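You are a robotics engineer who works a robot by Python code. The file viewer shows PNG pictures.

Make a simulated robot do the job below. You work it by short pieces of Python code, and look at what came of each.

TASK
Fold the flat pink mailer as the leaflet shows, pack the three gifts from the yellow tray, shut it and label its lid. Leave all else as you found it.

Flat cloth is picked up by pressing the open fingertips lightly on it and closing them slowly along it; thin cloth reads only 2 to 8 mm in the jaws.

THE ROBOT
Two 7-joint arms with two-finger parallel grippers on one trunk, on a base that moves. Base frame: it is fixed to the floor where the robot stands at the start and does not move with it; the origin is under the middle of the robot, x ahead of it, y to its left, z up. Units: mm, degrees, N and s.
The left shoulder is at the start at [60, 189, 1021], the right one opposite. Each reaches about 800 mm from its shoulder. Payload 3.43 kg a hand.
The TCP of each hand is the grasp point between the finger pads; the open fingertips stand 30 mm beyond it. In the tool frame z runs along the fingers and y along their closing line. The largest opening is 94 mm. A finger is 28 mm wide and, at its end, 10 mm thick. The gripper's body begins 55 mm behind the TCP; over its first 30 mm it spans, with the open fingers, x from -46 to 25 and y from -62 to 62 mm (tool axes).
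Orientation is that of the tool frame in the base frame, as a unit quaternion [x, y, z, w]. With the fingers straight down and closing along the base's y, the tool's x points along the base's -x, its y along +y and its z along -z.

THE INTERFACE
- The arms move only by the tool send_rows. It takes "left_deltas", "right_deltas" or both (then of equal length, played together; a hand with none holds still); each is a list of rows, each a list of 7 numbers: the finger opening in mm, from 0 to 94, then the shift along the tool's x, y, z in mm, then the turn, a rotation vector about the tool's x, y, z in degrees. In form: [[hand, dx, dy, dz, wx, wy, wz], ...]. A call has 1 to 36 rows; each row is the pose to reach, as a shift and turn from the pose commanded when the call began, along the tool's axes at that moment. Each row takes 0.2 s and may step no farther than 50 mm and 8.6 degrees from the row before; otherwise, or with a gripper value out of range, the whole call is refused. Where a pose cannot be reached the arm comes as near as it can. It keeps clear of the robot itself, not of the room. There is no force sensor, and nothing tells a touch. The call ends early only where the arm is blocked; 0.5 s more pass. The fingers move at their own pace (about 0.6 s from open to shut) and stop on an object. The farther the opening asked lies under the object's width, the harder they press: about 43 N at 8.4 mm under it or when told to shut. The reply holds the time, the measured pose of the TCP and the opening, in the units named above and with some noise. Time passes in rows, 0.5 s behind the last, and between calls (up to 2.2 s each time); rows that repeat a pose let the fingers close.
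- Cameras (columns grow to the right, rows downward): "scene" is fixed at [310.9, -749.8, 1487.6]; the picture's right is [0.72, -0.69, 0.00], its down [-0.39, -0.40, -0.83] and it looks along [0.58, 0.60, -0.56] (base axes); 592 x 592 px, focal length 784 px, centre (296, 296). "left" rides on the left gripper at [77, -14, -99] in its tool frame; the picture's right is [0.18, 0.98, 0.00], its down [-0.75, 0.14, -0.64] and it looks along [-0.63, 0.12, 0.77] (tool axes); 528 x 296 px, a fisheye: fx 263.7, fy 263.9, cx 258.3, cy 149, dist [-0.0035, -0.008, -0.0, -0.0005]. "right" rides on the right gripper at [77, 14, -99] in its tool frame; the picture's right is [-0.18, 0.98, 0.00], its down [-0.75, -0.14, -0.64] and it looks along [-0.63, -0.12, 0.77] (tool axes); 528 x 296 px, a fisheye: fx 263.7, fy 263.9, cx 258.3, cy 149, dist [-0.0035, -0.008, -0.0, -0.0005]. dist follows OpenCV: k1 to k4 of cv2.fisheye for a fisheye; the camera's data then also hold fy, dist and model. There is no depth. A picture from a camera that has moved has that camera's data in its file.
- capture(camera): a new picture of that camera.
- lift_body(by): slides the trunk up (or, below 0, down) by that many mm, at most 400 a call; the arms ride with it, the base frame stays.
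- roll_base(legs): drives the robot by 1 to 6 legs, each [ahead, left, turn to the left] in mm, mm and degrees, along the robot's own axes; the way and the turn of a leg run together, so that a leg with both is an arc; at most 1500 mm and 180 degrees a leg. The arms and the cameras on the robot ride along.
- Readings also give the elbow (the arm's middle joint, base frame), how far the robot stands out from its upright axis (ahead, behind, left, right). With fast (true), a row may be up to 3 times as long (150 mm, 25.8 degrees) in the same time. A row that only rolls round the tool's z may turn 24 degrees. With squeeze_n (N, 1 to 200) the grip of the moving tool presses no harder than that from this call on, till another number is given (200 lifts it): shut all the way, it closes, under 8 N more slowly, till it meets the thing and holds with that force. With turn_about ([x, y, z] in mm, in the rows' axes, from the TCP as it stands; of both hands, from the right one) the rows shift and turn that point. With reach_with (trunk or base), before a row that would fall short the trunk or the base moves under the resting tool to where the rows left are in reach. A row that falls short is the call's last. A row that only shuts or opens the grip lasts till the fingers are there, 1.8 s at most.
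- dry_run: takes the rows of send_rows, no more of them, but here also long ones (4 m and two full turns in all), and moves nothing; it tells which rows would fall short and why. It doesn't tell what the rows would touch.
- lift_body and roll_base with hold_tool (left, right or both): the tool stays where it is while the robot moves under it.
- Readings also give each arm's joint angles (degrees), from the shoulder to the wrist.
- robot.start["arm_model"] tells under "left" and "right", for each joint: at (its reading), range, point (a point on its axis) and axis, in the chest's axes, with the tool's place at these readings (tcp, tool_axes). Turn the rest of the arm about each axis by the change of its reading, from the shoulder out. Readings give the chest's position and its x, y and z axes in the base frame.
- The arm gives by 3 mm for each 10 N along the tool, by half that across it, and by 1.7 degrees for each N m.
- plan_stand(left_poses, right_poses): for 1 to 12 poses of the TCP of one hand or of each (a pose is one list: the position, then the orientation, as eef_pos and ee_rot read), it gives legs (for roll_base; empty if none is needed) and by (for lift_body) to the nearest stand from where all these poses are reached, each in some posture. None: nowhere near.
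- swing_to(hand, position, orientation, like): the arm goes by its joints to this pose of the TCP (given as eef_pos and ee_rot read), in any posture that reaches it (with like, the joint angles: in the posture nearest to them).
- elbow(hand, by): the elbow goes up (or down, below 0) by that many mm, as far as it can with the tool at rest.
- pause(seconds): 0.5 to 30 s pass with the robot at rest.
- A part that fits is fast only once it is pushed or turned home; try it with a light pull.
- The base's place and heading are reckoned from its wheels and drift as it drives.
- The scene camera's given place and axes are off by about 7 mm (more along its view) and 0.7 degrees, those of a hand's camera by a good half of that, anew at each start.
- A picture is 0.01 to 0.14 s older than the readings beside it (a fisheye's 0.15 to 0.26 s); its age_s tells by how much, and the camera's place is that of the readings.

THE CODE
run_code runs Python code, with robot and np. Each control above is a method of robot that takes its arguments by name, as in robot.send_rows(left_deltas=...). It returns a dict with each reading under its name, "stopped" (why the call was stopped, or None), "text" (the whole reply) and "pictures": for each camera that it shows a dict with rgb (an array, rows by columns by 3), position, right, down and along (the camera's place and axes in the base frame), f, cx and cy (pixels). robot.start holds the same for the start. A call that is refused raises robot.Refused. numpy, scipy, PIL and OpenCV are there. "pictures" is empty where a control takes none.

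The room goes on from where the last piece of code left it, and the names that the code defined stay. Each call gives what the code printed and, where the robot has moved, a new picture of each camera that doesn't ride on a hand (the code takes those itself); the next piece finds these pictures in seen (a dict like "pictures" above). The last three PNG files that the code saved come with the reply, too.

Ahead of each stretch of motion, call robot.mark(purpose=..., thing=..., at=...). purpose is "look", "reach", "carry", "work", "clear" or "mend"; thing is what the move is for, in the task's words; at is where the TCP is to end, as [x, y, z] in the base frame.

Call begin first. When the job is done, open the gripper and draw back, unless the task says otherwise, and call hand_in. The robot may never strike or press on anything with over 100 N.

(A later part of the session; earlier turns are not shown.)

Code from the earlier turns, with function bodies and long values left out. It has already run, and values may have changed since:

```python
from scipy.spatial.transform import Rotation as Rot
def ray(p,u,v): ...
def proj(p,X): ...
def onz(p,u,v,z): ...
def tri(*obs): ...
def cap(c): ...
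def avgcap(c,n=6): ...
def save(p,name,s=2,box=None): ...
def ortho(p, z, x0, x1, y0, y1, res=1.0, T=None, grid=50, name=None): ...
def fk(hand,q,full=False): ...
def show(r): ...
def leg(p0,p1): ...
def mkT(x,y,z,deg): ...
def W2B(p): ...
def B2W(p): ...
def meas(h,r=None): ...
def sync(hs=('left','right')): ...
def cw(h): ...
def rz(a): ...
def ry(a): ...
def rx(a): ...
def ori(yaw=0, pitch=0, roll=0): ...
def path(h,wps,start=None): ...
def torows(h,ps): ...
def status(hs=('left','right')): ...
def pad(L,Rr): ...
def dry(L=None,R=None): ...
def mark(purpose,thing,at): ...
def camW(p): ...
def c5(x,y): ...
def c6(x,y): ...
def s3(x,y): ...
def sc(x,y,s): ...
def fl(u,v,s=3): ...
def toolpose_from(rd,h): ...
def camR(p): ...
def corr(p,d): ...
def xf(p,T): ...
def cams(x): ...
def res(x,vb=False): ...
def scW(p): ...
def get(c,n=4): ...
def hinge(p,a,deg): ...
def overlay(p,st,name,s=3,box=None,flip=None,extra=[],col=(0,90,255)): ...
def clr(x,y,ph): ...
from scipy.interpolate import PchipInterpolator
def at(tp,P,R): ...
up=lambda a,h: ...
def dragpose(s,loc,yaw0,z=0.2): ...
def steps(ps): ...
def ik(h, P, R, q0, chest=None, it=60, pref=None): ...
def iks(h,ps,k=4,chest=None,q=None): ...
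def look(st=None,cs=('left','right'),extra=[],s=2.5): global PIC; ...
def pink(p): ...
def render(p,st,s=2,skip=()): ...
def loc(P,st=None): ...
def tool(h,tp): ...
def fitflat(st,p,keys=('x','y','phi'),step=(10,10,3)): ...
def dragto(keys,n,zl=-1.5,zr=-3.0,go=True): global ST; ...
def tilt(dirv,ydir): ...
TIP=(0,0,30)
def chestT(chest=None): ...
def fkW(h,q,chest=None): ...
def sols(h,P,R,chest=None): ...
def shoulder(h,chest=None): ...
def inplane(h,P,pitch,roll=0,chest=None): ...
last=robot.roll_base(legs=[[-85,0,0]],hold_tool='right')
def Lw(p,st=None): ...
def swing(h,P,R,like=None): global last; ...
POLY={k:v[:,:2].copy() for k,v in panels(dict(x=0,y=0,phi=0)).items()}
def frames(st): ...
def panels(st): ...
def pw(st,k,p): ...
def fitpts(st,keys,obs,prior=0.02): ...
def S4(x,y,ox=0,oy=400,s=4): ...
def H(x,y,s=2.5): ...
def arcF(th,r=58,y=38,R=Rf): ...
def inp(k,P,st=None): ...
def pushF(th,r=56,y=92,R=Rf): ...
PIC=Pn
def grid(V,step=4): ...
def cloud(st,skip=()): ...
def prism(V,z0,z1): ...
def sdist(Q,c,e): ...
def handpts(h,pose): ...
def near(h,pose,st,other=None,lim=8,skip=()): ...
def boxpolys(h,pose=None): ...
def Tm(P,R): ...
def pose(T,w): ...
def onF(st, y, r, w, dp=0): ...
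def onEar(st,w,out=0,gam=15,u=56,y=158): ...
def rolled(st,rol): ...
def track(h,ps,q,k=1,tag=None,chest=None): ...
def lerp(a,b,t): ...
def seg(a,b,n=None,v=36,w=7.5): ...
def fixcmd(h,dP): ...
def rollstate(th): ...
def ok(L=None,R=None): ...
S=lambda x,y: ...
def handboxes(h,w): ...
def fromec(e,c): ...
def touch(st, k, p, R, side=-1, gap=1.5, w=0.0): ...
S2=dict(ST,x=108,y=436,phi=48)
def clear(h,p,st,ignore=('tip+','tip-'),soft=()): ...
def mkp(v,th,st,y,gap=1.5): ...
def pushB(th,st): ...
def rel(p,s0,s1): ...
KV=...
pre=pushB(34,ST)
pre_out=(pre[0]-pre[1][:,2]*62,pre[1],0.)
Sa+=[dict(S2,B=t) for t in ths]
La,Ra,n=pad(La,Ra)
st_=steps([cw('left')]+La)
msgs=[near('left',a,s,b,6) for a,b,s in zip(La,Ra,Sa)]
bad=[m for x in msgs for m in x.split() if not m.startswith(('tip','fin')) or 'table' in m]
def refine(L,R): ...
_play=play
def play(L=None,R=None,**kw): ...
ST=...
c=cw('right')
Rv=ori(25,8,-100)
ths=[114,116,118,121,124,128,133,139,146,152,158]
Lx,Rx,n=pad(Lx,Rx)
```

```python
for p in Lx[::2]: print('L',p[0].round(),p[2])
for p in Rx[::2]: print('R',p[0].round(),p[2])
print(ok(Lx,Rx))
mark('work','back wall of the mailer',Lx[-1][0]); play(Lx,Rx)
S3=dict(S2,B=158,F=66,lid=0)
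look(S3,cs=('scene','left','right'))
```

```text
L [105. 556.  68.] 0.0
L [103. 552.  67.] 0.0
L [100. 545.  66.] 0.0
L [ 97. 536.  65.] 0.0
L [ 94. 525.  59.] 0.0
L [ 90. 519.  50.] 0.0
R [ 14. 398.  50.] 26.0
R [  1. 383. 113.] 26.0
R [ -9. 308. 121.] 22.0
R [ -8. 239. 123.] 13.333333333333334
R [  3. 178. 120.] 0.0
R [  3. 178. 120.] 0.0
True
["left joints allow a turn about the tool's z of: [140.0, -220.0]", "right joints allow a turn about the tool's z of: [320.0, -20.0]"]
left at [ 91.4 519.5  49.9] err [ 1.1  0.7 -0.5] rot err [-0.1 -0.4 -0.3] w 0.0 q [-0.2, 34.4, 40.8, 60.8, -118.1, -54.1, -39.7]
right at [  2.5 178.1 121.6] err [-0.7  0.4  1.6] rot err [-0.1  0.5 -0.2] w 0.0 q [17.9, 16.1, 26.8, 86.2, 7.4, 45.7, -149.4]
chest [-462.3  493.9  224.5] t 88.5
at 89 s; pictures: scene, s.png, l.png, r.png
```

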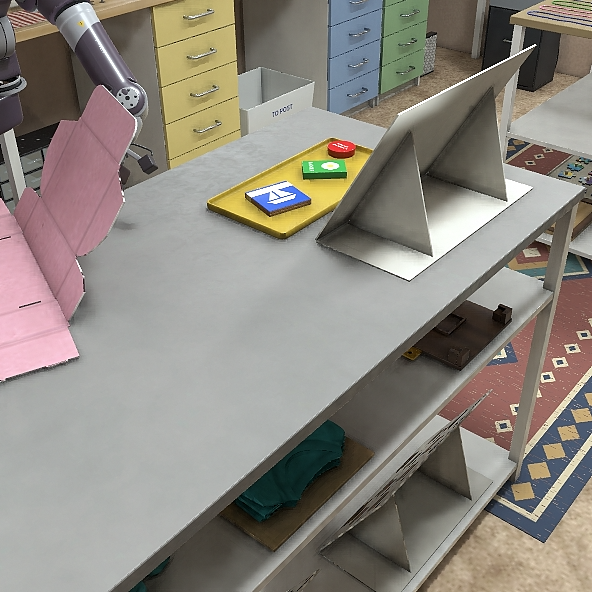

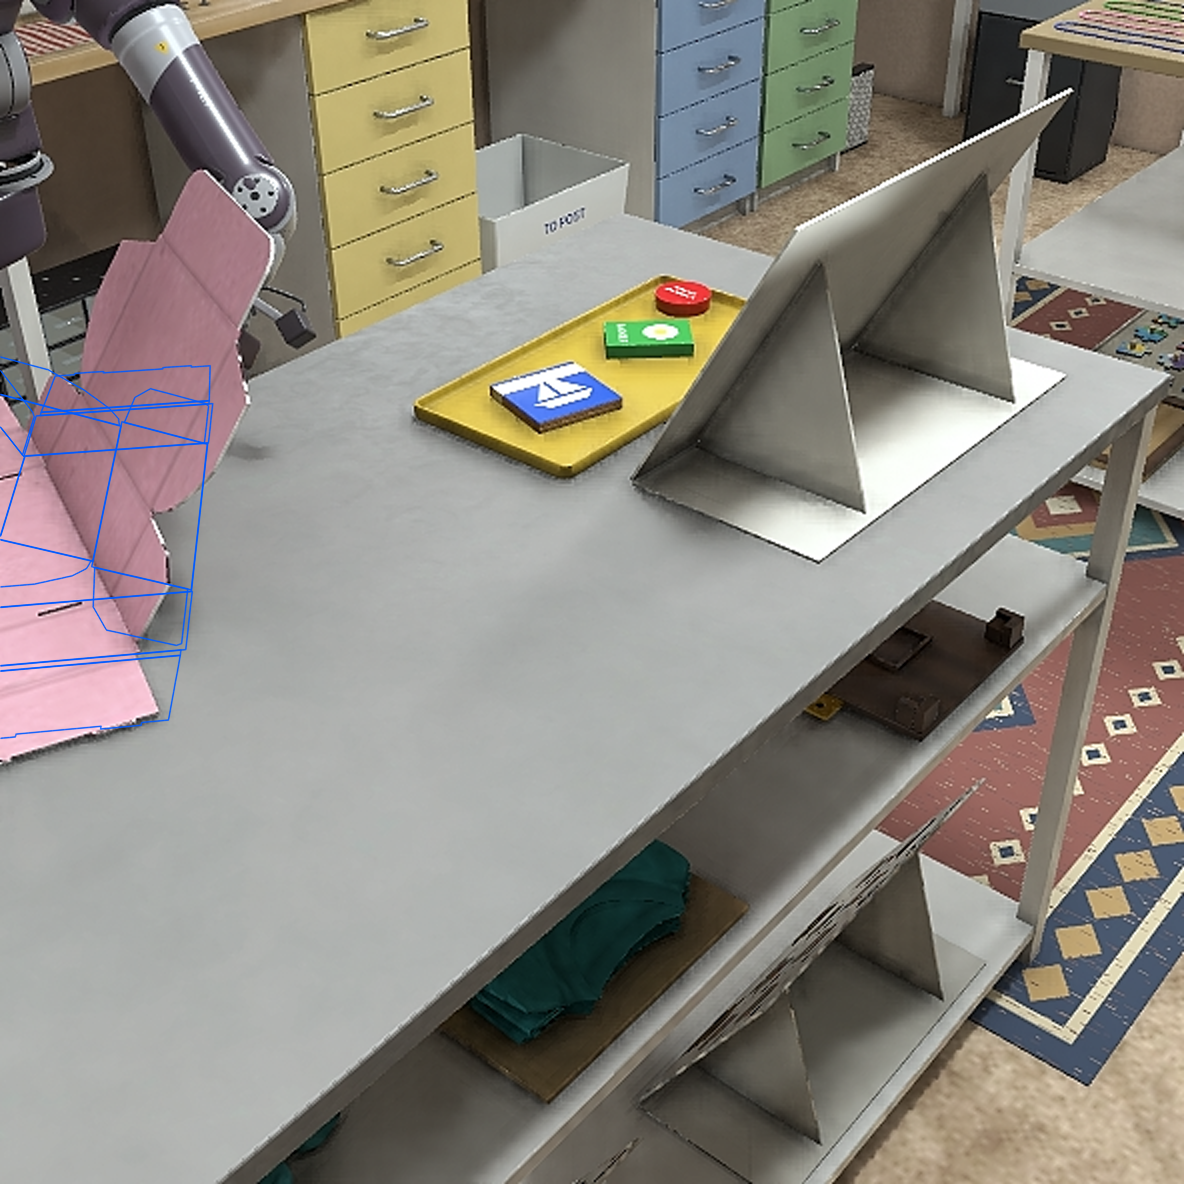

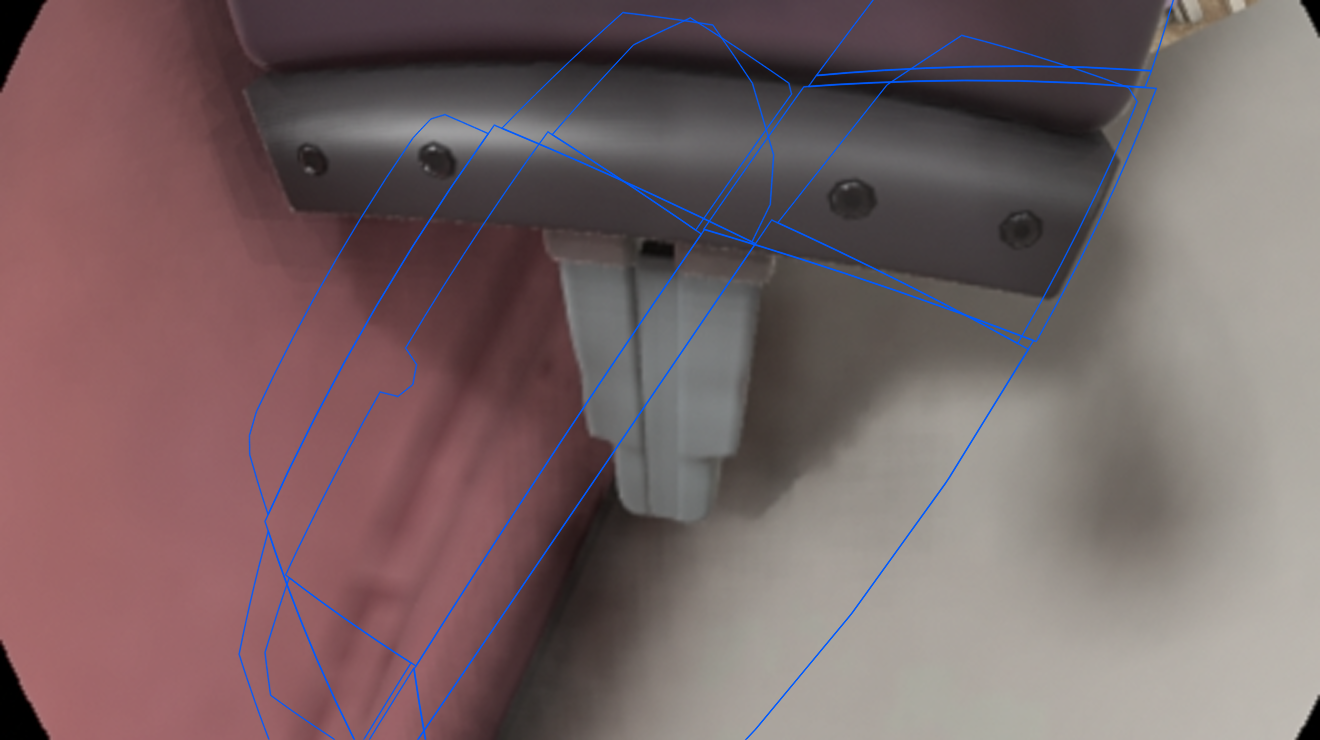

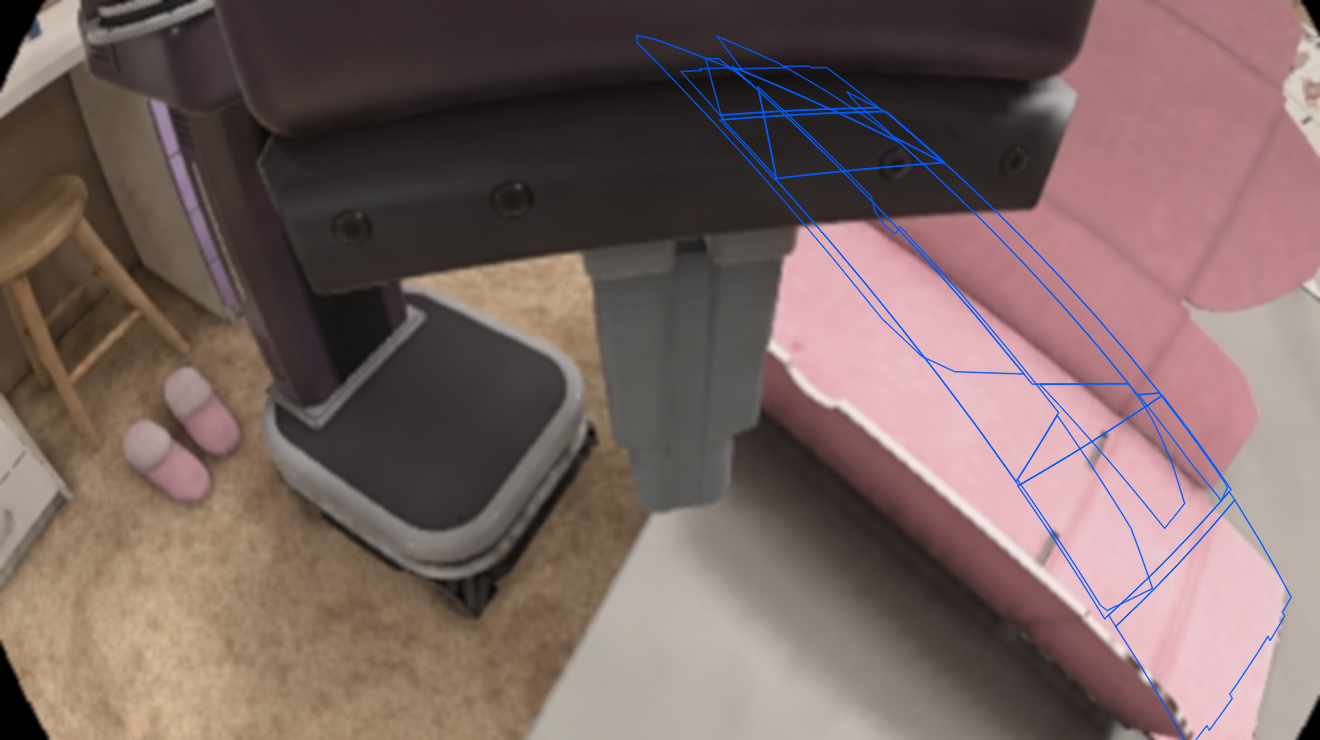

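```python
for k,v in POLY.items(): print(k,np.round(np.array(v),1).tolist())
overlay(PIC['scene'],None,'s.png',s=5,box=(0,350,900,2000))
overlay(PIC['right'],None,'r.png',s=2.5)
```

```text
base [[-78.8, -118.5], [78.8, -118.5], [78.8, 118.5], [-78.8, 118.5]]
F [[-78.8, -116.2], [-78.8, 116.2], [-153.7, 116.2], [-153.7, 11.0], [-146.0, 8.0], [-143.0, 0.0], [-146.0, -8.0], [-153.7, -11.0], [-153.7, -116.2]]
B [[78.8, -116.2], [78.8, 116.2], [153.7, 116.2], [153.7, -116.2]]
lid [[153.7, -108.5], [153.7, 108.5], [307.5, 108.5], [307.5, -108.5]]
tuck [[307.5, -104.0], [307.5, 104.0], [359.0, 104.0], [371.0, 99.0], [376.5, 86.0], [376.5, -86.0], [371.0, -99.0], [359.0, -104.0]]
eFL [[-81.5, 116.2], [-81.5, 188.0], [-85.0, 191.5], [-135.0, 191.5], [-147.0, 167.0], [-151.5, 116.2]]
eBL [[81.5, 116.2], [81.5, 188.0], [85.0, 191.5], [135.0, 191.5], [147.0, 167.0], [151.5, 116.2]]
oL [[-79.5, 118.5], [79.5, 118.5], [79.5, 194.5], [-79.5, 194.5]]
sL [[-76.0, 194.5], [76.0, 194.5], [76.0, 201.0], [-76.0, 201.0]]
iL [[-76.0, 201.0], [76.0, 201.0], [73.0, 275.5], [55.0, 275.5], [55.0, 278.5], [28.0, 278.5], [28.0, 275.5], [-28.0, 275.5], [-28.0, 278.5], [-55.0, 278.5], [-55.0, 275.5], [-73.0, 275.5]]
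dL [[155.0, 108.5], [157.0, 120.0], [166.0, 134.0], [190.0, 155.0], [224.0, 175.0], [278.0, 175.0], [300.0, 108.5]]
eFR [[-81.5, -116.2], [-81.5, -188.0], [-85.0, -191.5], [-135.0, -191.5], [-147.0, -167.0], [-151.5, -116.2]]
eBR [[81.5, -116.2], [81.5, -188.0], [85.0, -191.5], [135.0, -191.5], [147.0, -167.0], [151.5, -116.2]]
oR [[-79.5, -118.5], [79.5, -118.5], [79.5, -194.5], [-79.5, -194.5]]
sR [[-76.0, -194.5], [76.0, -194.5], [76.0, -201.0], [-76.0, -201.0]]
iR [[-76.0, -201.0], [76.0, -201.0], [73.0, -275.5], [55.0, -275.5], [55.0, -278.5], [28.0, -278.5], [28.0, -275.5], [-28.0, -275.5], [-28.0, -278.5], [-55.0, -278.5], [-55.0, -275.5], [-73.0, -275.5]]
dR [[155.0, -108.5], [157.0, -120.0], [166.0, -134.0], [190.0, -155.0], [224.0, -175.0], [278.0, -175.0], [300.0, -108.5]]
at 89 s; pictures: s.png, r.png
```

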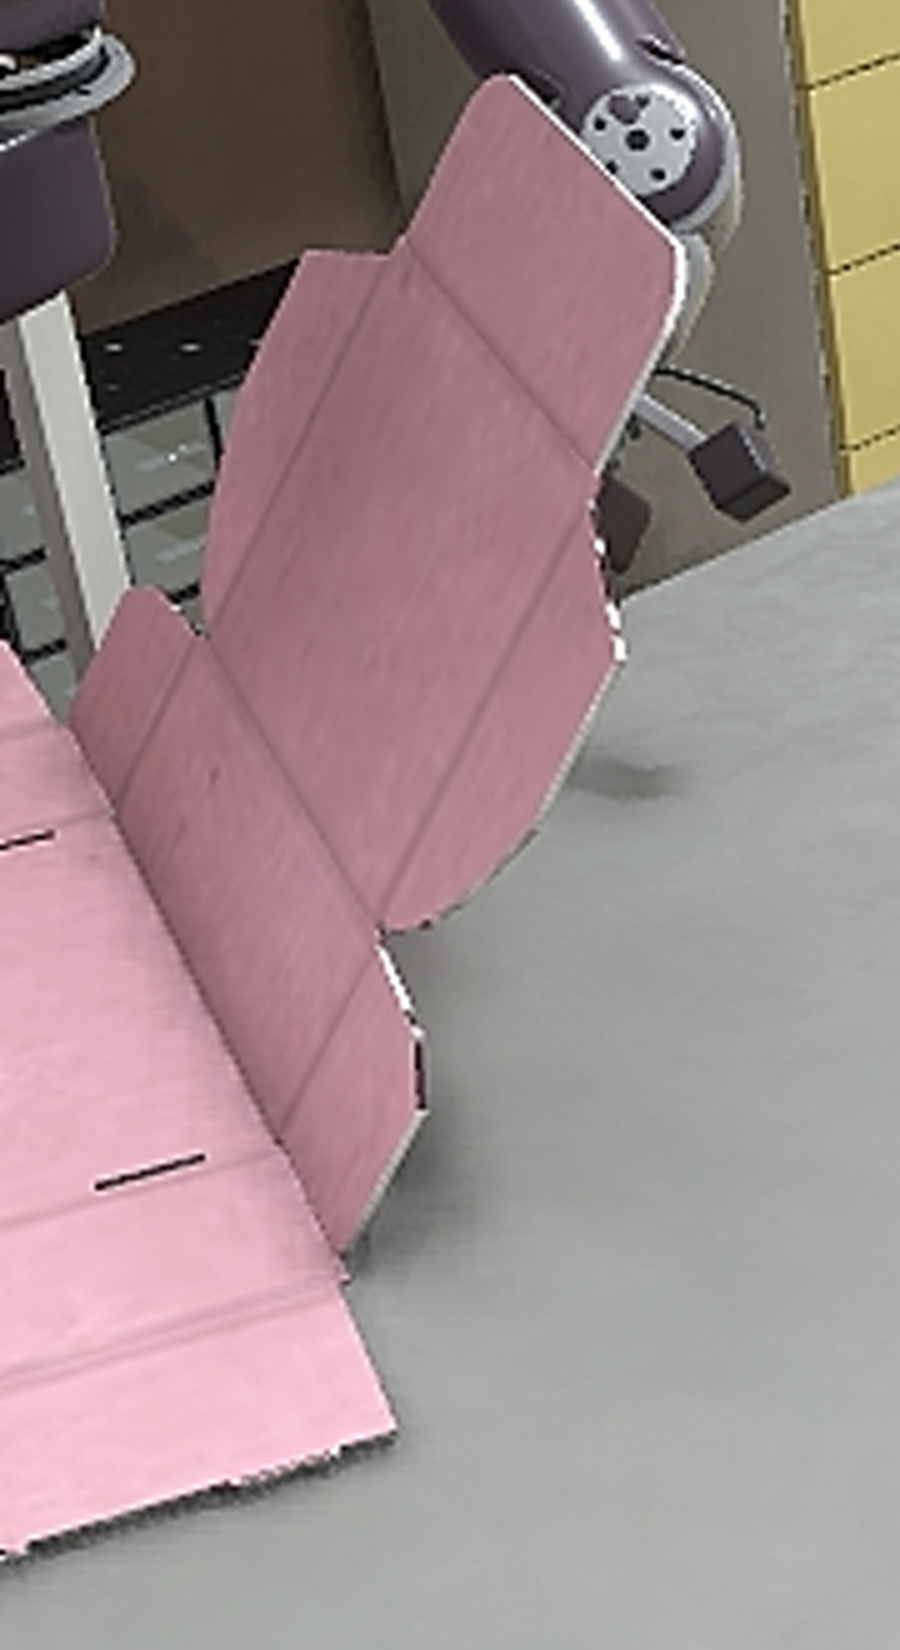

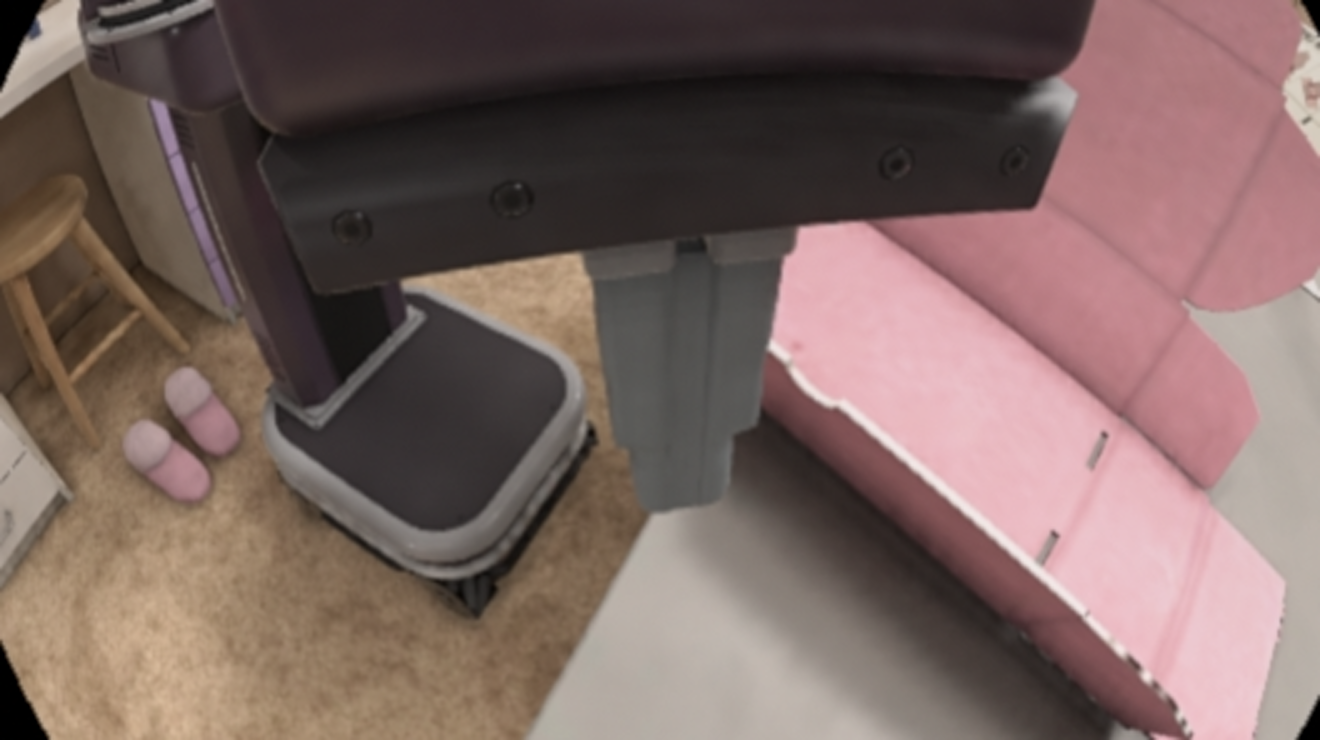

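```python
S5=lambda x,y:((x+0.5)/5-.5,(y+350+0.5)/5-.5)
obs=[('scene','iR',(73,-275.5),S5(397,1425)),('scene','base',(55,-112.3),S5(204,1157)),('scene','base',(28,-112.3),S5(96,1187)),
('scene','base',(55,112.3),S5(52,834)),('scene','lid',(307.5,-104),S5(594,468)),('scene','lid',(307.5,104),S5(408,243)),('scene','dR',(278,-175),S5(618,655)),('scene','dL',(278,175),S5(303,253)),
('scene','B',(153.7,-110),S5(380,932)),('scene','B',(153.7,110),S5(207,640)),('scene','eBR',(135,-191.5),S5(420,1108)),
('right','base',(55,-112.3),H(1106,432)),('right','base',(28,-112.3),H(1092,468)),('right','base',(-28,-112.3),H(1055,532)),('right','iR',(73,-275.5),H(1284,584)),('right','B',(153.7,-110),H(1186,303)),('right','lid',(307.5,-106),H(1284,96)),
('right','F',(-153.7,11),H(788,362)),('right','F',(-153.7,-11),H(838,403))]
S3=fitpts(dict(S2,B=60,F=66,x=85,y=415),['x','y','phi','z','pit','rol','B','lid','F'],obs)
look(S3,cs=('scene','left','right'))
print(near('left',meas('left'),S3,lim=25))
```

```text
{'x': 72.2, 'y': 343.8, 'phi': 67.9, 'z': 1.4, 'F': 64.5, 'rol': -0.8, 'pit': -0.8, 'B': 57.8, 'lid': -1.4, 'oL': 0, 'oR': 0, 'eBR': 0, 'dR': 0, 'eBL': 0} res [2.8 0.1 3.6 1.  0.2 1.5 2.  1.2 1.9 0.7 1.7 3.5 0.7 3.4 2.9 1.9 0.3 1.4
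 0.3]
body/lid:-0 box/lid:24 neck/lid:18 wrist/lid:21 body/tuck:24 wrist/tuck:22 body/dL:12 box/dL:24 neck/dL:18 wrist/dL:20 tip-/table:20
at 89 s; pictures: s.png, l.png, r.png
```

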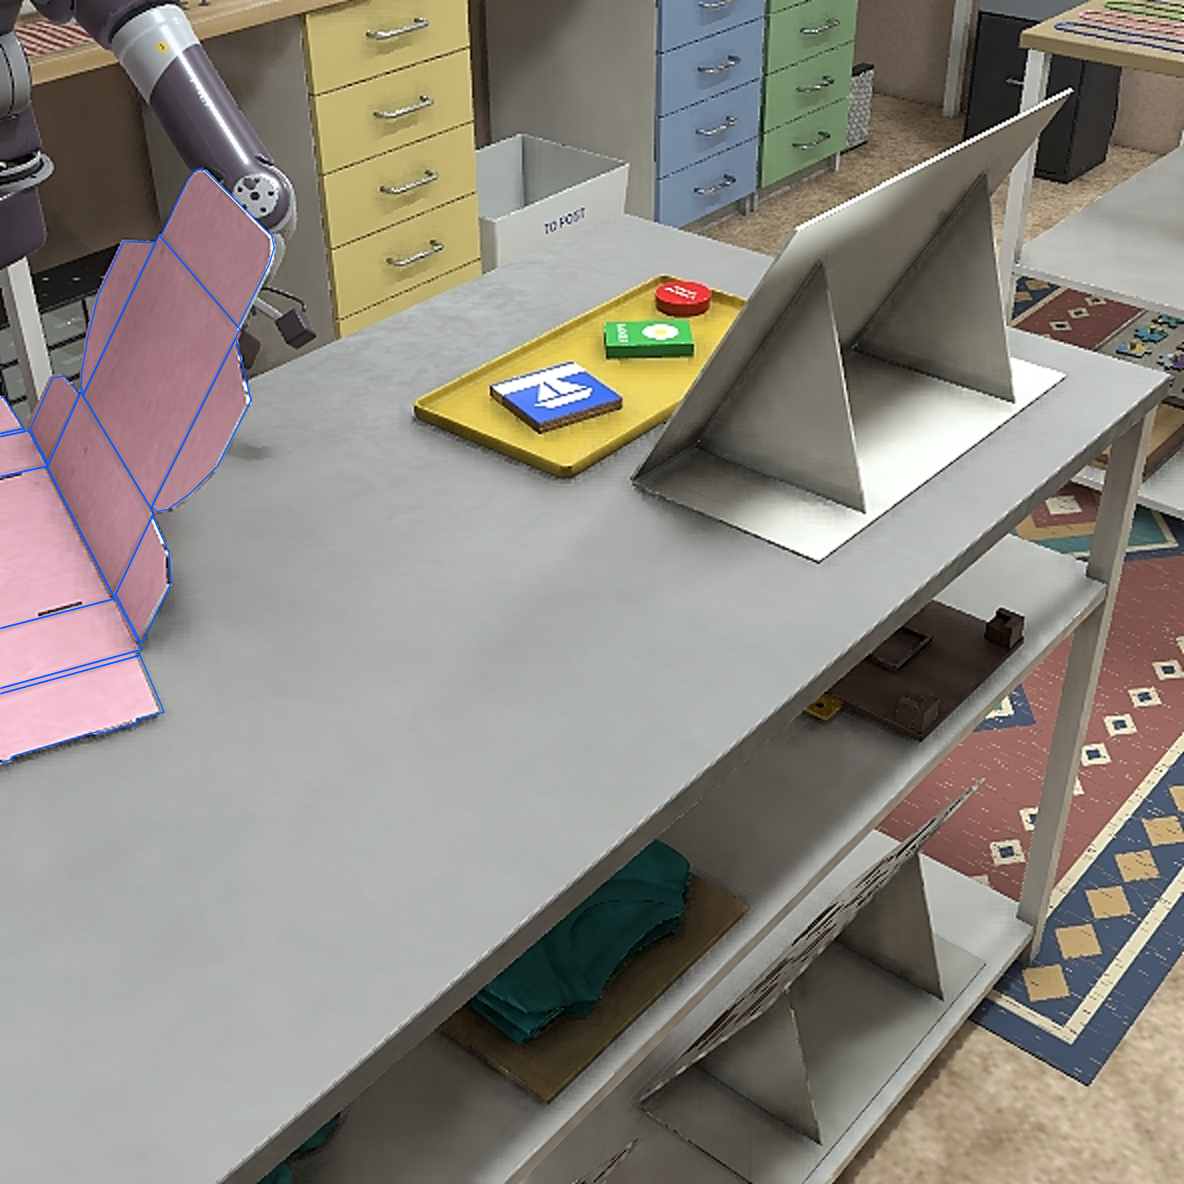

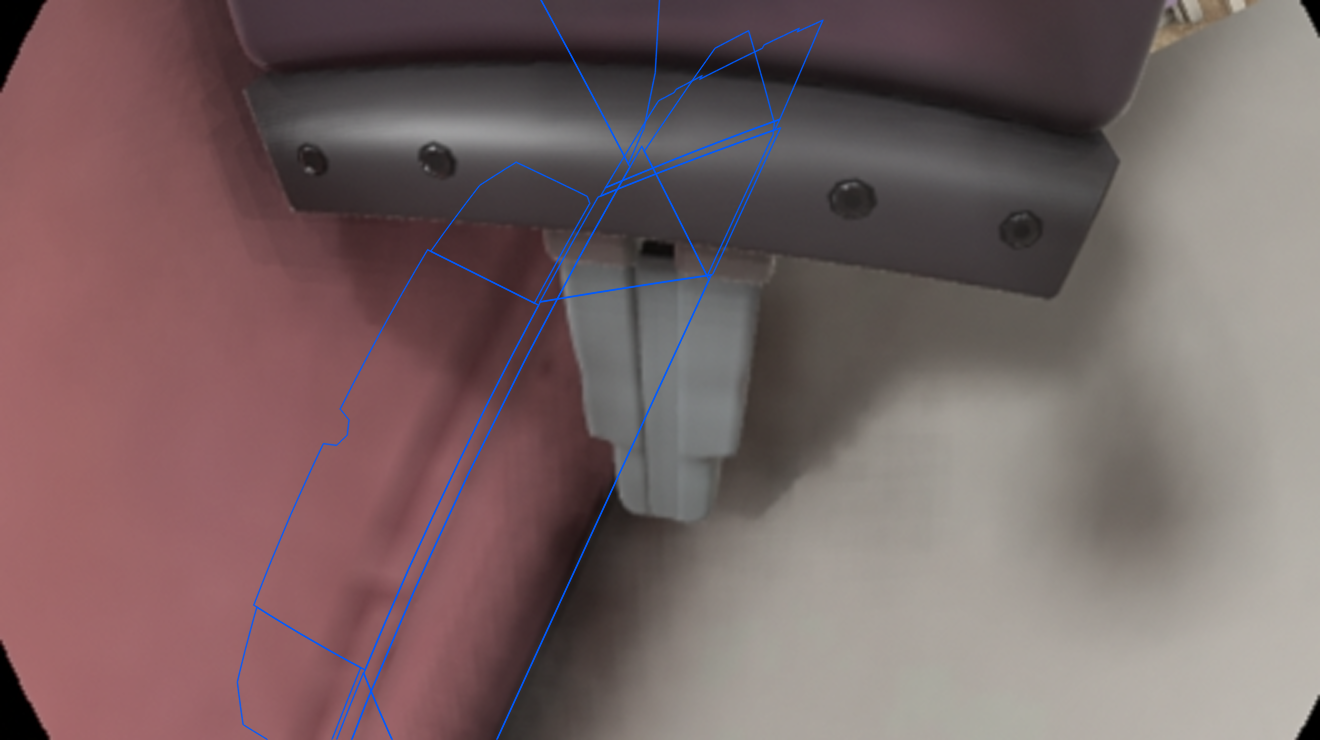

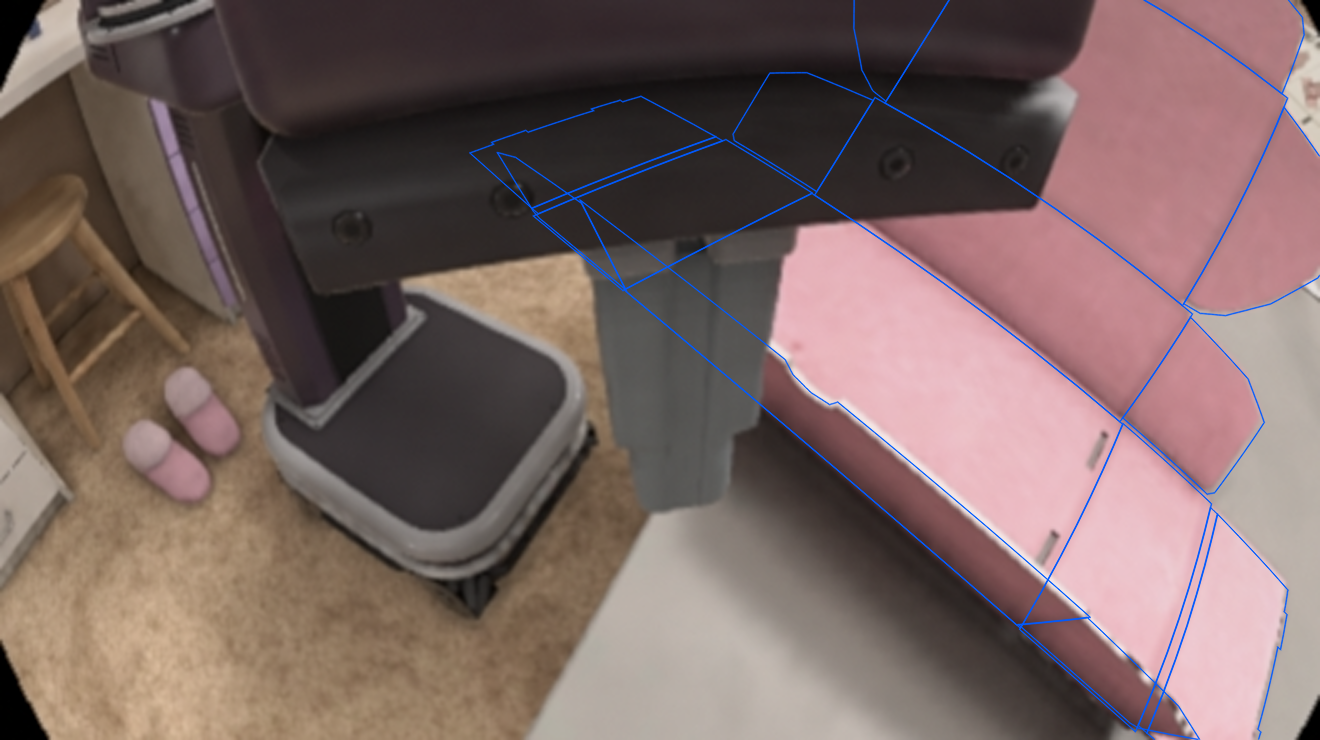

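```python
S3=dict(S3,z=1.8,rol=0,pit=0,B=58.5,lid=-1.4); ST=dict(S3)
print('L local',loc(tool('left',TIP)),loc(meas('left')[0]), rz(-68)@meas('left')[1])
print('R local',loc(tool('right',TIP)),rz(-68)@meas('right')[1])
q0=np.array(last['right_joint angles'])
for dp in (-30,-15,0,15,30):
  for F in (64,55,45,35):
    p=onF(dict(S3,F=F),40,58,0,dp); q,e=ik('right',p[0],p[1],q0)
    # max B angle with 6 mm clearance
    mx=None
    for th in range(110,170,2):
        if near('right',p,dict(S3,F=F,B=th,lid=0),lim=6,skip=('F','eFL','eFR','base')): break
        mx=th
    print(dp,F,p[0].round(),(rz(-68)@p[1][:,2]).round(2),q.round(),round(e,1),mx,near('right',p,dict(S3,F=F),lim=3))
```

```text
L local [151.2  37.2  29.3] [170.   48.3  49.9] [[ 0.4 -0.6 -0.6]
 [-0.9 -0.2 -0.4]
 [ 0.1  0.7 -0.7]]
R local [-176.8   -0.4   91.9] [[-0.5 -0.8  0.1]
 [-0.8  0.5 -0.1]
 [ 0.  -0.1 -1. ]]
-30 64 [ -4. 262.  54.] [ 0.8 -0.  -0.6] [  12.   -8.   95.   33.   38.   55. -172.] 134.5 146 tip+/F:-4 fin+/F:0 tip-/F:1 fin-/F:-7
-30 55 [ -7. 255.  49.] [ 0.9 -0.  -0.4] [  14.   -6.   95.   32.   43.   55. -172.] 162.6 150 tip+/F:-4 fin+/F:0 tip-/F:1 fin-/F:-7
-30 45 [-10. 248.  43.] [ 1.  -0.  -0.3] [  16.   -4.   95.   31.   49.   55. -172.] 193.3 154 tip+/F:-4 fin+/F:0 tip-/F:1 fin-/F:-7
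-30 35 [-12. 242.  35.] [ 1.  -0.  -0.1] [  17.    0.   95.   28.   55.   55. -172.] 223.0 158 tip+/F:-4 fin+/F:0 tip-/F:1 fin-/F:-7
-15 64 [ -4. 262.  54.] [ 0.7 -0.  -0.8] [  11.   -9.   95.   34.   29.   55. -172.] 92.9 140 tip+/F:-5 fin+/F:0 tip-/F:1 fin-/F:-4
-15 55 [ -7. 255.  49.] [ 0.8 -0.  -0.6] [  13.   -8.   95.   33.   34.   55. -172.] 121.3 144 tip+/F:-5 fin+/F:0 tip-/F:1 fin-/F:-4
-15 45 [-10. 248.  43.] [ 0.9 -0.  -0.5] [  14.   -6.   95.   32.   39.   55. -172.] 152.6 150 tip+/F:-5 fin+/F:0 tip-/F:1 fin-/F:-4
-15 35 [-12. 242.  35.] [ 0.9 -0.  -0.3] [  16.   -3.   95.   30.   45.   55. -172.] 183.2 154 tip+/F:-5 fin+/F:0 tip-/F:1 fin-/F:-4
0 64 [ -4. 262.  54.] [ 0.4 -0.  -0.9] [  10.  -10.   95.   35.   20.   55. -172.] 51.1 134 tip+/F:-0 fin+/F:-0 tip-/F:-0 fin-/F:-0
0 55 [ -7. 255.  49.] [ 0.6 -0.  -0.8] [  11.   -9.   95.   34.   25.   55. -172.] 79.4 140 tip+/F:-0 fin+/F:-0 tip-/F:-0 fin-/F:-0
0 45 [-10. 248.  43.] [ 0.7 -0.  -0.7] [  13.   -7.   95.   33.   30.   55. -172.] 110.9 144 tip+/F:-0 fin+/F:-0 tip-/F:-0 fin-/F:-0
0 35 [-12. 242.  35.] [ 0.8 -0.  -0.6] [  14.   -5.   95.   32.   35.   55. -172.] 142.0 150 tip+/F:-0 fin+/F:-0 tip-/F:-0 fin-/F:-0
15 64 [ -4. 262.  54.] [ 0.2 -0.  -1. ] [   8.   -4.   85.   42.   11.   55. -172.] 10.7 124 tip+/F:1 fin+/F:-4 tip-/F:-5 fin-/F:0
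15 55 [ -7. 255.  49.] [ 0.3 -0.  -0.9] [  10.   -9.   95.   35.   16.   55. -172.] 37.8 132 tip+/F:1 fin+/F:-4 tip-/F:-5 fin-/F:0
15 45 [-10. 248.  43.] [ 0.5 -0.  -0.9] [  11.   -8.   95.   34.   21.   55. -172.] 68.7 140 tip+/F:1 fin+/F:-4 tip-/F:-5 fin-/F:0
15 35 [-12. 242.  35.] [ 0.6 -0.  -0.8] [  13.   -6.   95.   33.   26.   55. -172.] 100.0 None tip+/F:1 fin+/F:-4 tip-/F:-5 fin-/F:0
30 64 [ -4. 262.  54.] [-0.1  0.  -1. ] [   2.   25.   24.   91.   -6.   41. -157.] 0.0 112 tip+/F:1 fin+/F:-7 tip-/F:-4 fin-/F:0
30 55 [ -7. 255.  49.] [ 0.1 -0.  -1. ] [   8.    8.   57.   68.    7.   45. -172.] 0.1 122 tip+/F:1 fin+/F:-7 tip-/F:-4 fin-/F:0
30 45 [-10. 248.  43.] [ 0.3 -0.  -1. ] [  10.   -7.   93.   36.   12.   55. -172.] 27.0 130 tip+/F:1 fin+/F:-7 tip-/F:-4 fin-/F:0
30 35 [-12. 242.  35.] [ 0.4 -0.  -0.9] [  11.   -6.   95.   33.   17.   55. -172.] 57.5 None tip+/F:1 fin+/F:-7 tip-/F:-4 fin-/F:0 tip+/table:3
at 89 s; pictures: none, as the robot has not moved
```

```python
def onF2(st,y,r,w,g=0,flip=False,dp=0):
    # g: hand leans toward +y (local) within the wall's plane; flip: camera on the +y side
    P,R,w=onF(st,y,r,w,dp); n=frames(st)['F'][:3,2]; yl=frames(st)['F'][:3,1]
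    R1=Rot.from_rotvec(n*np.radians(g)).as_matrix()@R
    if (-R1[:,2])@yl*g<0: R1=Rot.from_rotvec(-n*np.radians(g)).as_matrix()@R
    return (P,R1@rz(180) if flip else R1,w)
def maxB(p,st,lim=6):
    mx=None
    for th in range(110,172,2):
        if near('right',p,dict(st,B=th,lid=0),lim=lim,skip=('F','eFL','eFR','base')): break
        mx=th
    return mx
for name,st in (('now',S3),('S2',S2),('40',dict(S3,x=130,y=420,phi=40))):
  for g in (0,20,40):
    for F in (64,45):
      for flip in (False,True):
        s=dict(st,F=F); p=onF2(s,40,58,0,g,flip)
        print(name,g,F,flip,maxB(p,s),[q.round().astype(int).tolist() for q in sols('right',p[0],p[1])])
```

```text
now 0 64 False 134 [[17, 30, 16, 102, -136, -39, -33], [17, 29, 17, 101, 44, 39, 148]]
now 0 64 True 134 [[17, 31, 13, 103, -136, -39, 147], [17, 23, 28, 94, 42, 41, -30]]
now 0 45 False 144 [[27, 36, 19, 99, -119, -53, -57], [27, 34, 22, 97, 61, 53, 123]]
now 0 45 True 144 [[27, 37, 17, 100, -119, -53, 123], [27, 36, 19, 99, 61, 53, -57]]
now 20 64 False 134 [[15, 22, 20, 117, -83, -22, -83], [15, 11, 39, 105, 87, 22, 108]]
now 20 64 True 134 [[15, 25, 14, 120, -81, -23, 94], [15, 17, 28, 112, 93, 22, -79]]
now 20 45 False 144 [[27, 29, 24, 114, -82, -45, -90], [27, 23, 34, 107, 95, 45, 93]]
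now 20 45 True 144 [[27, 31, 20, 116, -82, -45, 89], [27, 26, 28, 111, 97, 45, -89]]
now 40 64 False 134 [[10, 20, 26, 126, -20, -39, -139], [11, 4, 51, 111, 156, 32, 46]]
now 40 64 True 134 [[11, 21, 24, 128, -20, -40, 40], [11, 18, 30, 124, 159, 39, -139]]
now 40 45 False 146 [[23, 27, 30, 123, -43, -57, -123], [23, 10, 55, 107, 133, 51, 64]]
now 40 45 True 146 [[23, 29, 27, 125, -43, -58, 57], [23, 20, 40, 117, 136, 55, -120]]
S2 0 64 False 134 [[-4, 29, 11, 114, -113, -20, -18], [-4, 24, 20, 108, 64, 20, 165], [-4, 0, 63, 77, 43, 27, -172]]
S2 0 64 True 134 [[-4, 0, 63, 77, -137, -27, -172], [-4, 31, 7, 116, -112, -20, 160], [-4, 10, 46, 91, 51, 24, -1]]
S2 0 45 False 144 [[5, 27, 23, 117, -68, -38, -72], [5, 19, 36, 108, 108, 37, 113]]
S2 0 45 True 144 [[5, 29, 18, 119, -67, -39, 107], [5, 24, 27, 114, 111, 38, -71]]
S2 20 64 False 134 [[-14, 24, 15, 121, 9, -13, -131], [-14, -1, 57, 93, -132, 3, 10], [-14, -5, 64, 88, -69, 2, -53], [-14, -3, 60, 91, 66, -2, 172], [-14, -10, 71, 83, 150, -4, 88]]
S2 20 64 True 134 [[-14, 9, 40, 105, -164, 7, -138], [-14, 23, 16, 120, 9, -13, 49], [-14, -4, 61, 90, -98, 2, 157], [-14, -4, 62, 90, 82, -2, -24], [-14, -7, 68, 86, 135, -3, -77]]
S2 20 45 False 144 [[-5, 24, 26, 125, -19, -44, -107], [-5, 15, 39, 117, 160, 41, 75]]
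S2 20 45 True 144 [[-5, 25, 24, 127, -19, -44, 73], [-5, 20, 31, 122, 161, 43, -106]]
S2 40 64 False 134 [[-25, 29, 14, 125, 46, -38, -154], [-25, 20, 30, 116, -131, 36, 23], [-25, -13, 81, 80, 75, -27, 172]]
S2 40 64 True 134 [[-25, 23, 25, 119, -132, 37, -156], [-25, 28, 17, 124, 46, -38, 26], [-25, -13, 81, 80, -105, 27, 172]]
S2 40 45 False 146 [[-20, 29, 26, 128, 19, -60, -122], [-20, 14, 49, 114, -159, 54, 56]]
S2 40 45 True 146 [[-20, 16, 45, 116, -160, 55, -124], [-20, 28, 28, 127, 19, -60, 58]]
40 0 64 False 134 [[-5, 30, 9, 113, -112, -16, -11], [-5, 27, 16, 109, 65, 17, 172], [-5, 12, 43, 90, 50, 20, -172]]
40 0 64 True 134 [[-5, 12, 43, 90, -130, -20, -172], [-5, 32, 5, 115, -111, -16, 168], [-5, 10, 47, 88, 48, 20, 10]]
40 0 45 False 144 [[3, 26, 24, 117, -56, -36, -74], [3, 17, 40, 106, 119, 34, 112]]
40 0 45 True 144 [[3, 29, 19, 119, -56, -37, 105], [3, 23, 29, 113, 122, 36, -73]]
40 20 64 False 134 [[-16, 31, 6, 122, 34, -13, -147], [-15, 16, 32, 106, -131, 10, 18], [-15, 1, 58, 88, -81, 7, -32], [-16, 7, 48, 95, 75, -7, 172], [-15, -7, 72, 77, 132, -10, 114]]
40 20 64 True 134 [[-15, 23, 21, 114, -140, 11, -153], [-15, 29, 9, 121, 35, -13, 32], [-15, 7, 48, 95, -105, 7, 172], [-15, -3, 65, 82, -61, 8, 127], [-15, -3, 66, 82, 119, -8, -53]]
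40 20 45 False 144 [[-9, 25, 25, 124, -6, -42, -108]]
40 20 45 True 144 [[-9, 25, 24, 124, -6, -42, 72]]
40 40 64 False 134 [[-27, 33, 12, 120, 61, -38, -161], [-26, 24, 26, 112, -116, 36, 15], [-27, -2, 70, 80, 83, -32, 172]]
40 40 64 True 134 [[-26, 27, 21, 115, -117, 37, -163], [-26, 31, 15, 119, 61, -37, 18], [-26, -2, 70, 80, -97, 32, 172]]
40 40 45 False 146 [[-23, 31, 24, 124, 32, -56, -123], [-23, 19, 43, 112, -146, 52, 53]]
40 40 45 True 146 [[-23, 25, 34, 118, -147, 54, -125], [-23, 30, 26, 123, 32, -56, 56]]
at 89 s; pictures: none, as the robot has not moved
```

```python
qL=np.array(last['left_joint angles'])
for th in (58,70,90,120,150,178):
    res=[]
    for az in (25,35):
      for el in (18,24,30,38,46,54):
        for ro in (-85,-70,-55):
            p=mkp((az,el,ro,56),th,S3,40); c=clear('left',p,dict(S3,B=th,lid=(0 if th<160 else 160-th-8)))
            res.append((round(c),az,el,ro,p))
    res.sort(key=lambda a:-a[0]); o=[]
    for c,az,el,ro,p in res[:6]:
        q,e=ik('left',p[0],p[1],qL); o.append(f'{c} ({az},{el},{ro}) q56={q[4]:.0f},{q[5]:.0f},{q[6]:.0f} e={e:.0f}')
    print(th,' | '.join(o))
Rl=rz(-68)@meas('left')[1]; e=-Rl[:,2]; print(np.degrees(np.arctan2(e[1],e[0])),np.degrees(np.arcsin(e[2])),Rot.from_matrix(fromec(e,(0,0,1)).T@Rl).as_rotvec(degrees=True))
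```

```text
58 12 (25,18,-85) q56=-100,-75,-55 e=0 | 12 (25,18,-70) q56=-99,-74,-70 e=0 | 7 (25,18,-55) q56=-99,-74,-88 e=0 | 6 (35,18,-85) q56=-89,-68,-62 e=0 | 5 (35,18,-70) q56=-89,-68,-77 e=0 | 5 (35,18,-55) q56=-88,-68,-93 e=0
70 21 (25,18,-85) q56=-99,-74,-55 e=0 | 21 (25,24,-85) q56=-103,-69,-52 e=0 | 21 (25,24,-55) q56=-102,-69,-84 e=0 | 21 (35,18,-85) q56=-88,-67,-63 e=0 | 20 (25,18,-70) q56=-99,-74,-70 e=0 | 20 (25,24,-70) q56=-103,-69,-67 e=0
90 29 (25,18,-55) q56=-97,-72,-85 e=0 | 29 (25,24,-85) q56=-101,-68,-52 e=0 | 28 (25,24,-70) q56=-101,-68,-67 e=0 | 28 (25,24,-55) q56=-101,-67,-82 e=0 | 27 (25,18,-85) q56=-97,-72,-56 e=0 | 27 (25,30,-85) q56=-105,-63,-48 e=0
120 35 (25,24,-70) q56=-98,-65,-68 e=0 | 35 (25,30,-85) q56=-102,-60,-49 e=0 | 34 (25,24,-85) q56=-97,-65,-54 e=0 | 34 (25,24,-55) q56=-98,-65,-83 e=0 | 34 (25,30,-70) q56=-102,-60,-64 e=0 | 34 (25,30,-55) q56=-103,-60,-78 e=0
150 28 (25,30,-85) q56=-99,-58,-51 e=0 | 28 (25,30,-70) q56=-99,-58,-65 e=0 | 28 (25,30,-55) q56=-99,-58,-80 e=0 | 28 (25,38,-85) q56=-107,-52,-43 e=0 | 28 (35,38,-85) q56=-95,-44,-47 e=0 | 28 (35,46,-85) q56=-107,-39,-34 e=0
178 3 (25,46,-55) q56=-114,-45,-64 e=0 | 3 (25,54,-85) q56=-126,-41,-22 e=0 | 3 (25,54,-70) q56=-127,-42,-36 e=0 | 3 (25,54,-55) q56=-127,-42,-50 e=0 | 3 (35,46,-55) q56=-104,-37,-66 e=0 | 3 (35,54,-85) q56=-118,-33,-21 e=0
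30.64806025354556 43.29606417107188 [ -0.    0.  -82.7]
at 89 s; pictures: none, as the robot has not moved
```

```python
KT2=[58,66,90,120,150,178]; KV2=np.array([[27,19,-83,56],[27,20,-83,56],[27,24,-83,56],[27,30,-83,55],[28,38,-83,54],[30,50,-86,54]],float)
def pushB2(th,st,y=40): return mkp(PchipInterpolator(KT2,KV2)(th),th,st,y)
def back(p,d,w=None): return (p[0]-p[1][:,2]*d,p[1],p[2] if w is None else w)
pin=lambda F,w,st=S3,r=59: onF2(dict(st,F=F),38,r,w,10,True)
p1=pin(64.5,28)
R1=path('right',[(*back(p1,62),15),(*p1,3)])
for i,p in enumerate(R1):
    s=near('right',p,S3,meas('left'),lim=8)
    if s: print(i,s)
iks('right',R1,3); print(ok(None,R1))
ths=[60,66,74,82,90,98,106,113,120,126,132,137,142]
Fs=np.interp(ths,[100,138],[64.5,46])
L2=seg(cw('left'),pushB2(60,S3),4)+[pushB2(t,S3) for t in ths[1:]]
R2=[pin(64.5,0)]*3+[pin(f,0) for f in Fs]
for (t,f,pl,pr) in zip([58]*3+ths,[64.5]*3+list(Fs),L2,R2):
    s=dict(S3,B=t,F=f,lid=0); print(t,round(f),near('left',pl,s,lim=8),'|',near('right',pr,s,lim=12,skip=('F',)))
iks('left',L2,4); iks('right',R1[-1:]+R2,4,q=ik('right',p1[0],p1[1],np.array([17,23,28,94,60,35,-50.]))[0])
```

```text
right 2 [ -1. 188. 118.] [  18.   23.   16.   93.   12.   47. -130.] 0.0
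right 5 [ -5. 198. 117.] [  19.   24.   14.   94.   17.   48. -111.] 0.0
right 8 [ -9. 208. 115.] [ 20.  23.  14.  97.  23.  48. -93.] 0.0
right 11 [-13. 218. 114.] [ 21.  22.  14. 101.  30.  46. -76.] 0.0
right 14 [-17. 228. 112.] [ 21.  21.  13. 106.  37.  41. -59.] 0.0
right 17 [-21. 238. 111.] [ 21.  19.  12. 112.  46.  36. -44.] 0.0
right 20 [ -9. 255.  73.] [ 17.  24.  15. 112.  57.  30. -45.] 0.0
right 21 [ -2. 262.  55.] [ 16.  26.  16. 110.  61.  28. -48.] 0.0
True
58 64 body/lid:4 | 
58 64 body/lid:5 | 
58 64 tip+/B:6 body/lid:6 | 
60 64 tip+/B:-0 tip-/B:7 | 
66 64 tip+/B:-0 tip-/B:7 | 
74 64 tip+/B:0 tip-/B:6 | 
82 64 tip+/B:1 tip-/B:5 | 
90 64 tip+/B:1 tip-/B:5 | 
98 64 tip+/B:1 tip-/B:4 | 
106 62 tip+/B:1 tip-/B:3 | 
113 58 tip+/B:2 tip-/B:2 | 
120 55 tip+/B:2 tip-/B:2 | 
126 52 tip+/B:2 tip-/B:2 | 
132 49 tip+/B:3 tip-/B:1 | 
137 46 tip+/B:3 tip-/B:2 | 
142 46 tip+/B:4 tip-/B:1 | 
left 3 [ 87. 489.  52.] [  2.  50.  31.  64. -98. -72. -60.] 0.0
left 7 [ 78. 464.  65.] [ -2.  45.  28.  71. -98. -66. -58.] 0.0
left 11 [ 67. 434.  67.] [ -7.  42.  26.  76. -99. -58. -55.] 0.0
left 15 [ 60. 415.  60.] [ -11.   41.   25.   77. -100.  -52.  -51.] 0.0
right 3 [ -2. 262.  55.] [ 16.  26.  16. 110.  61.  28. -48.] 0.0
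right 7 [ -2. 262.  55.] [ 16.  26.  16. 110.  61.  28. -49.] 0.0
right 11 [ -4. 256.  52.] [ 20.  27.  18. 110.  69.  34. -59.] 0.0
right 15 [ -8. 247.  45.] [ 27.  32.  19. 108.  77.  45. -71.] 0.0
right 16 [ -8. 247.  44.] [ 27.  32.  19. 108.  77.  46. -71.] 0.0
at 89 s; pictures: scene
```

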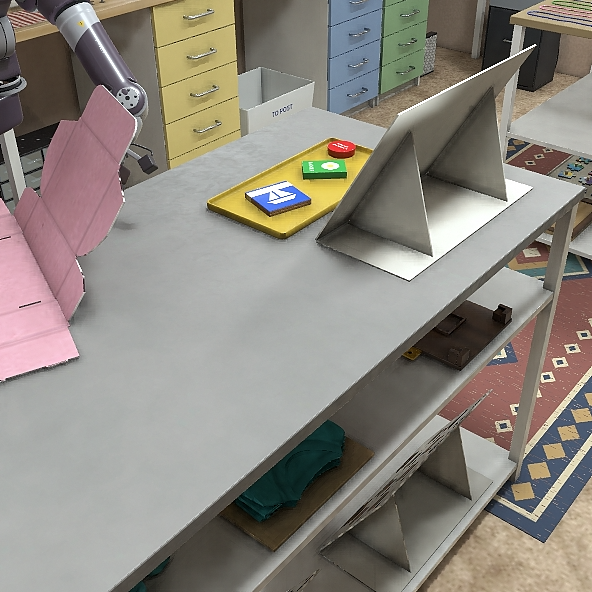

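```python
mark('mend','front wall of the mailer',p1[0]); play(None,R1)
look(S3,cs=('right',))
```

```text
["right joints allow a turn about the tool's z of: [220.0, -150.0]"]
left at [ 91.3 519.4  49.9] err [ 1.   0.6 -0.5] rot err [-0.1 -0.4 -0.3] w 0.0 q [-0.2, 34.4, 40.8, 60.8, -118.1, -54.1, -39.8]
right at [ -1.6 261.9  55.5] err [0.6 0.3 0.4] rot err [-0.2  0.5  0.2] w 27.7 q [15.8, 16.1, 34.1, 98.1, 53.6, 30.2, -40.3]
chest [-462.3  493.8  224.5] t 93.4
at 93 s; pictures: scene, r.png
```

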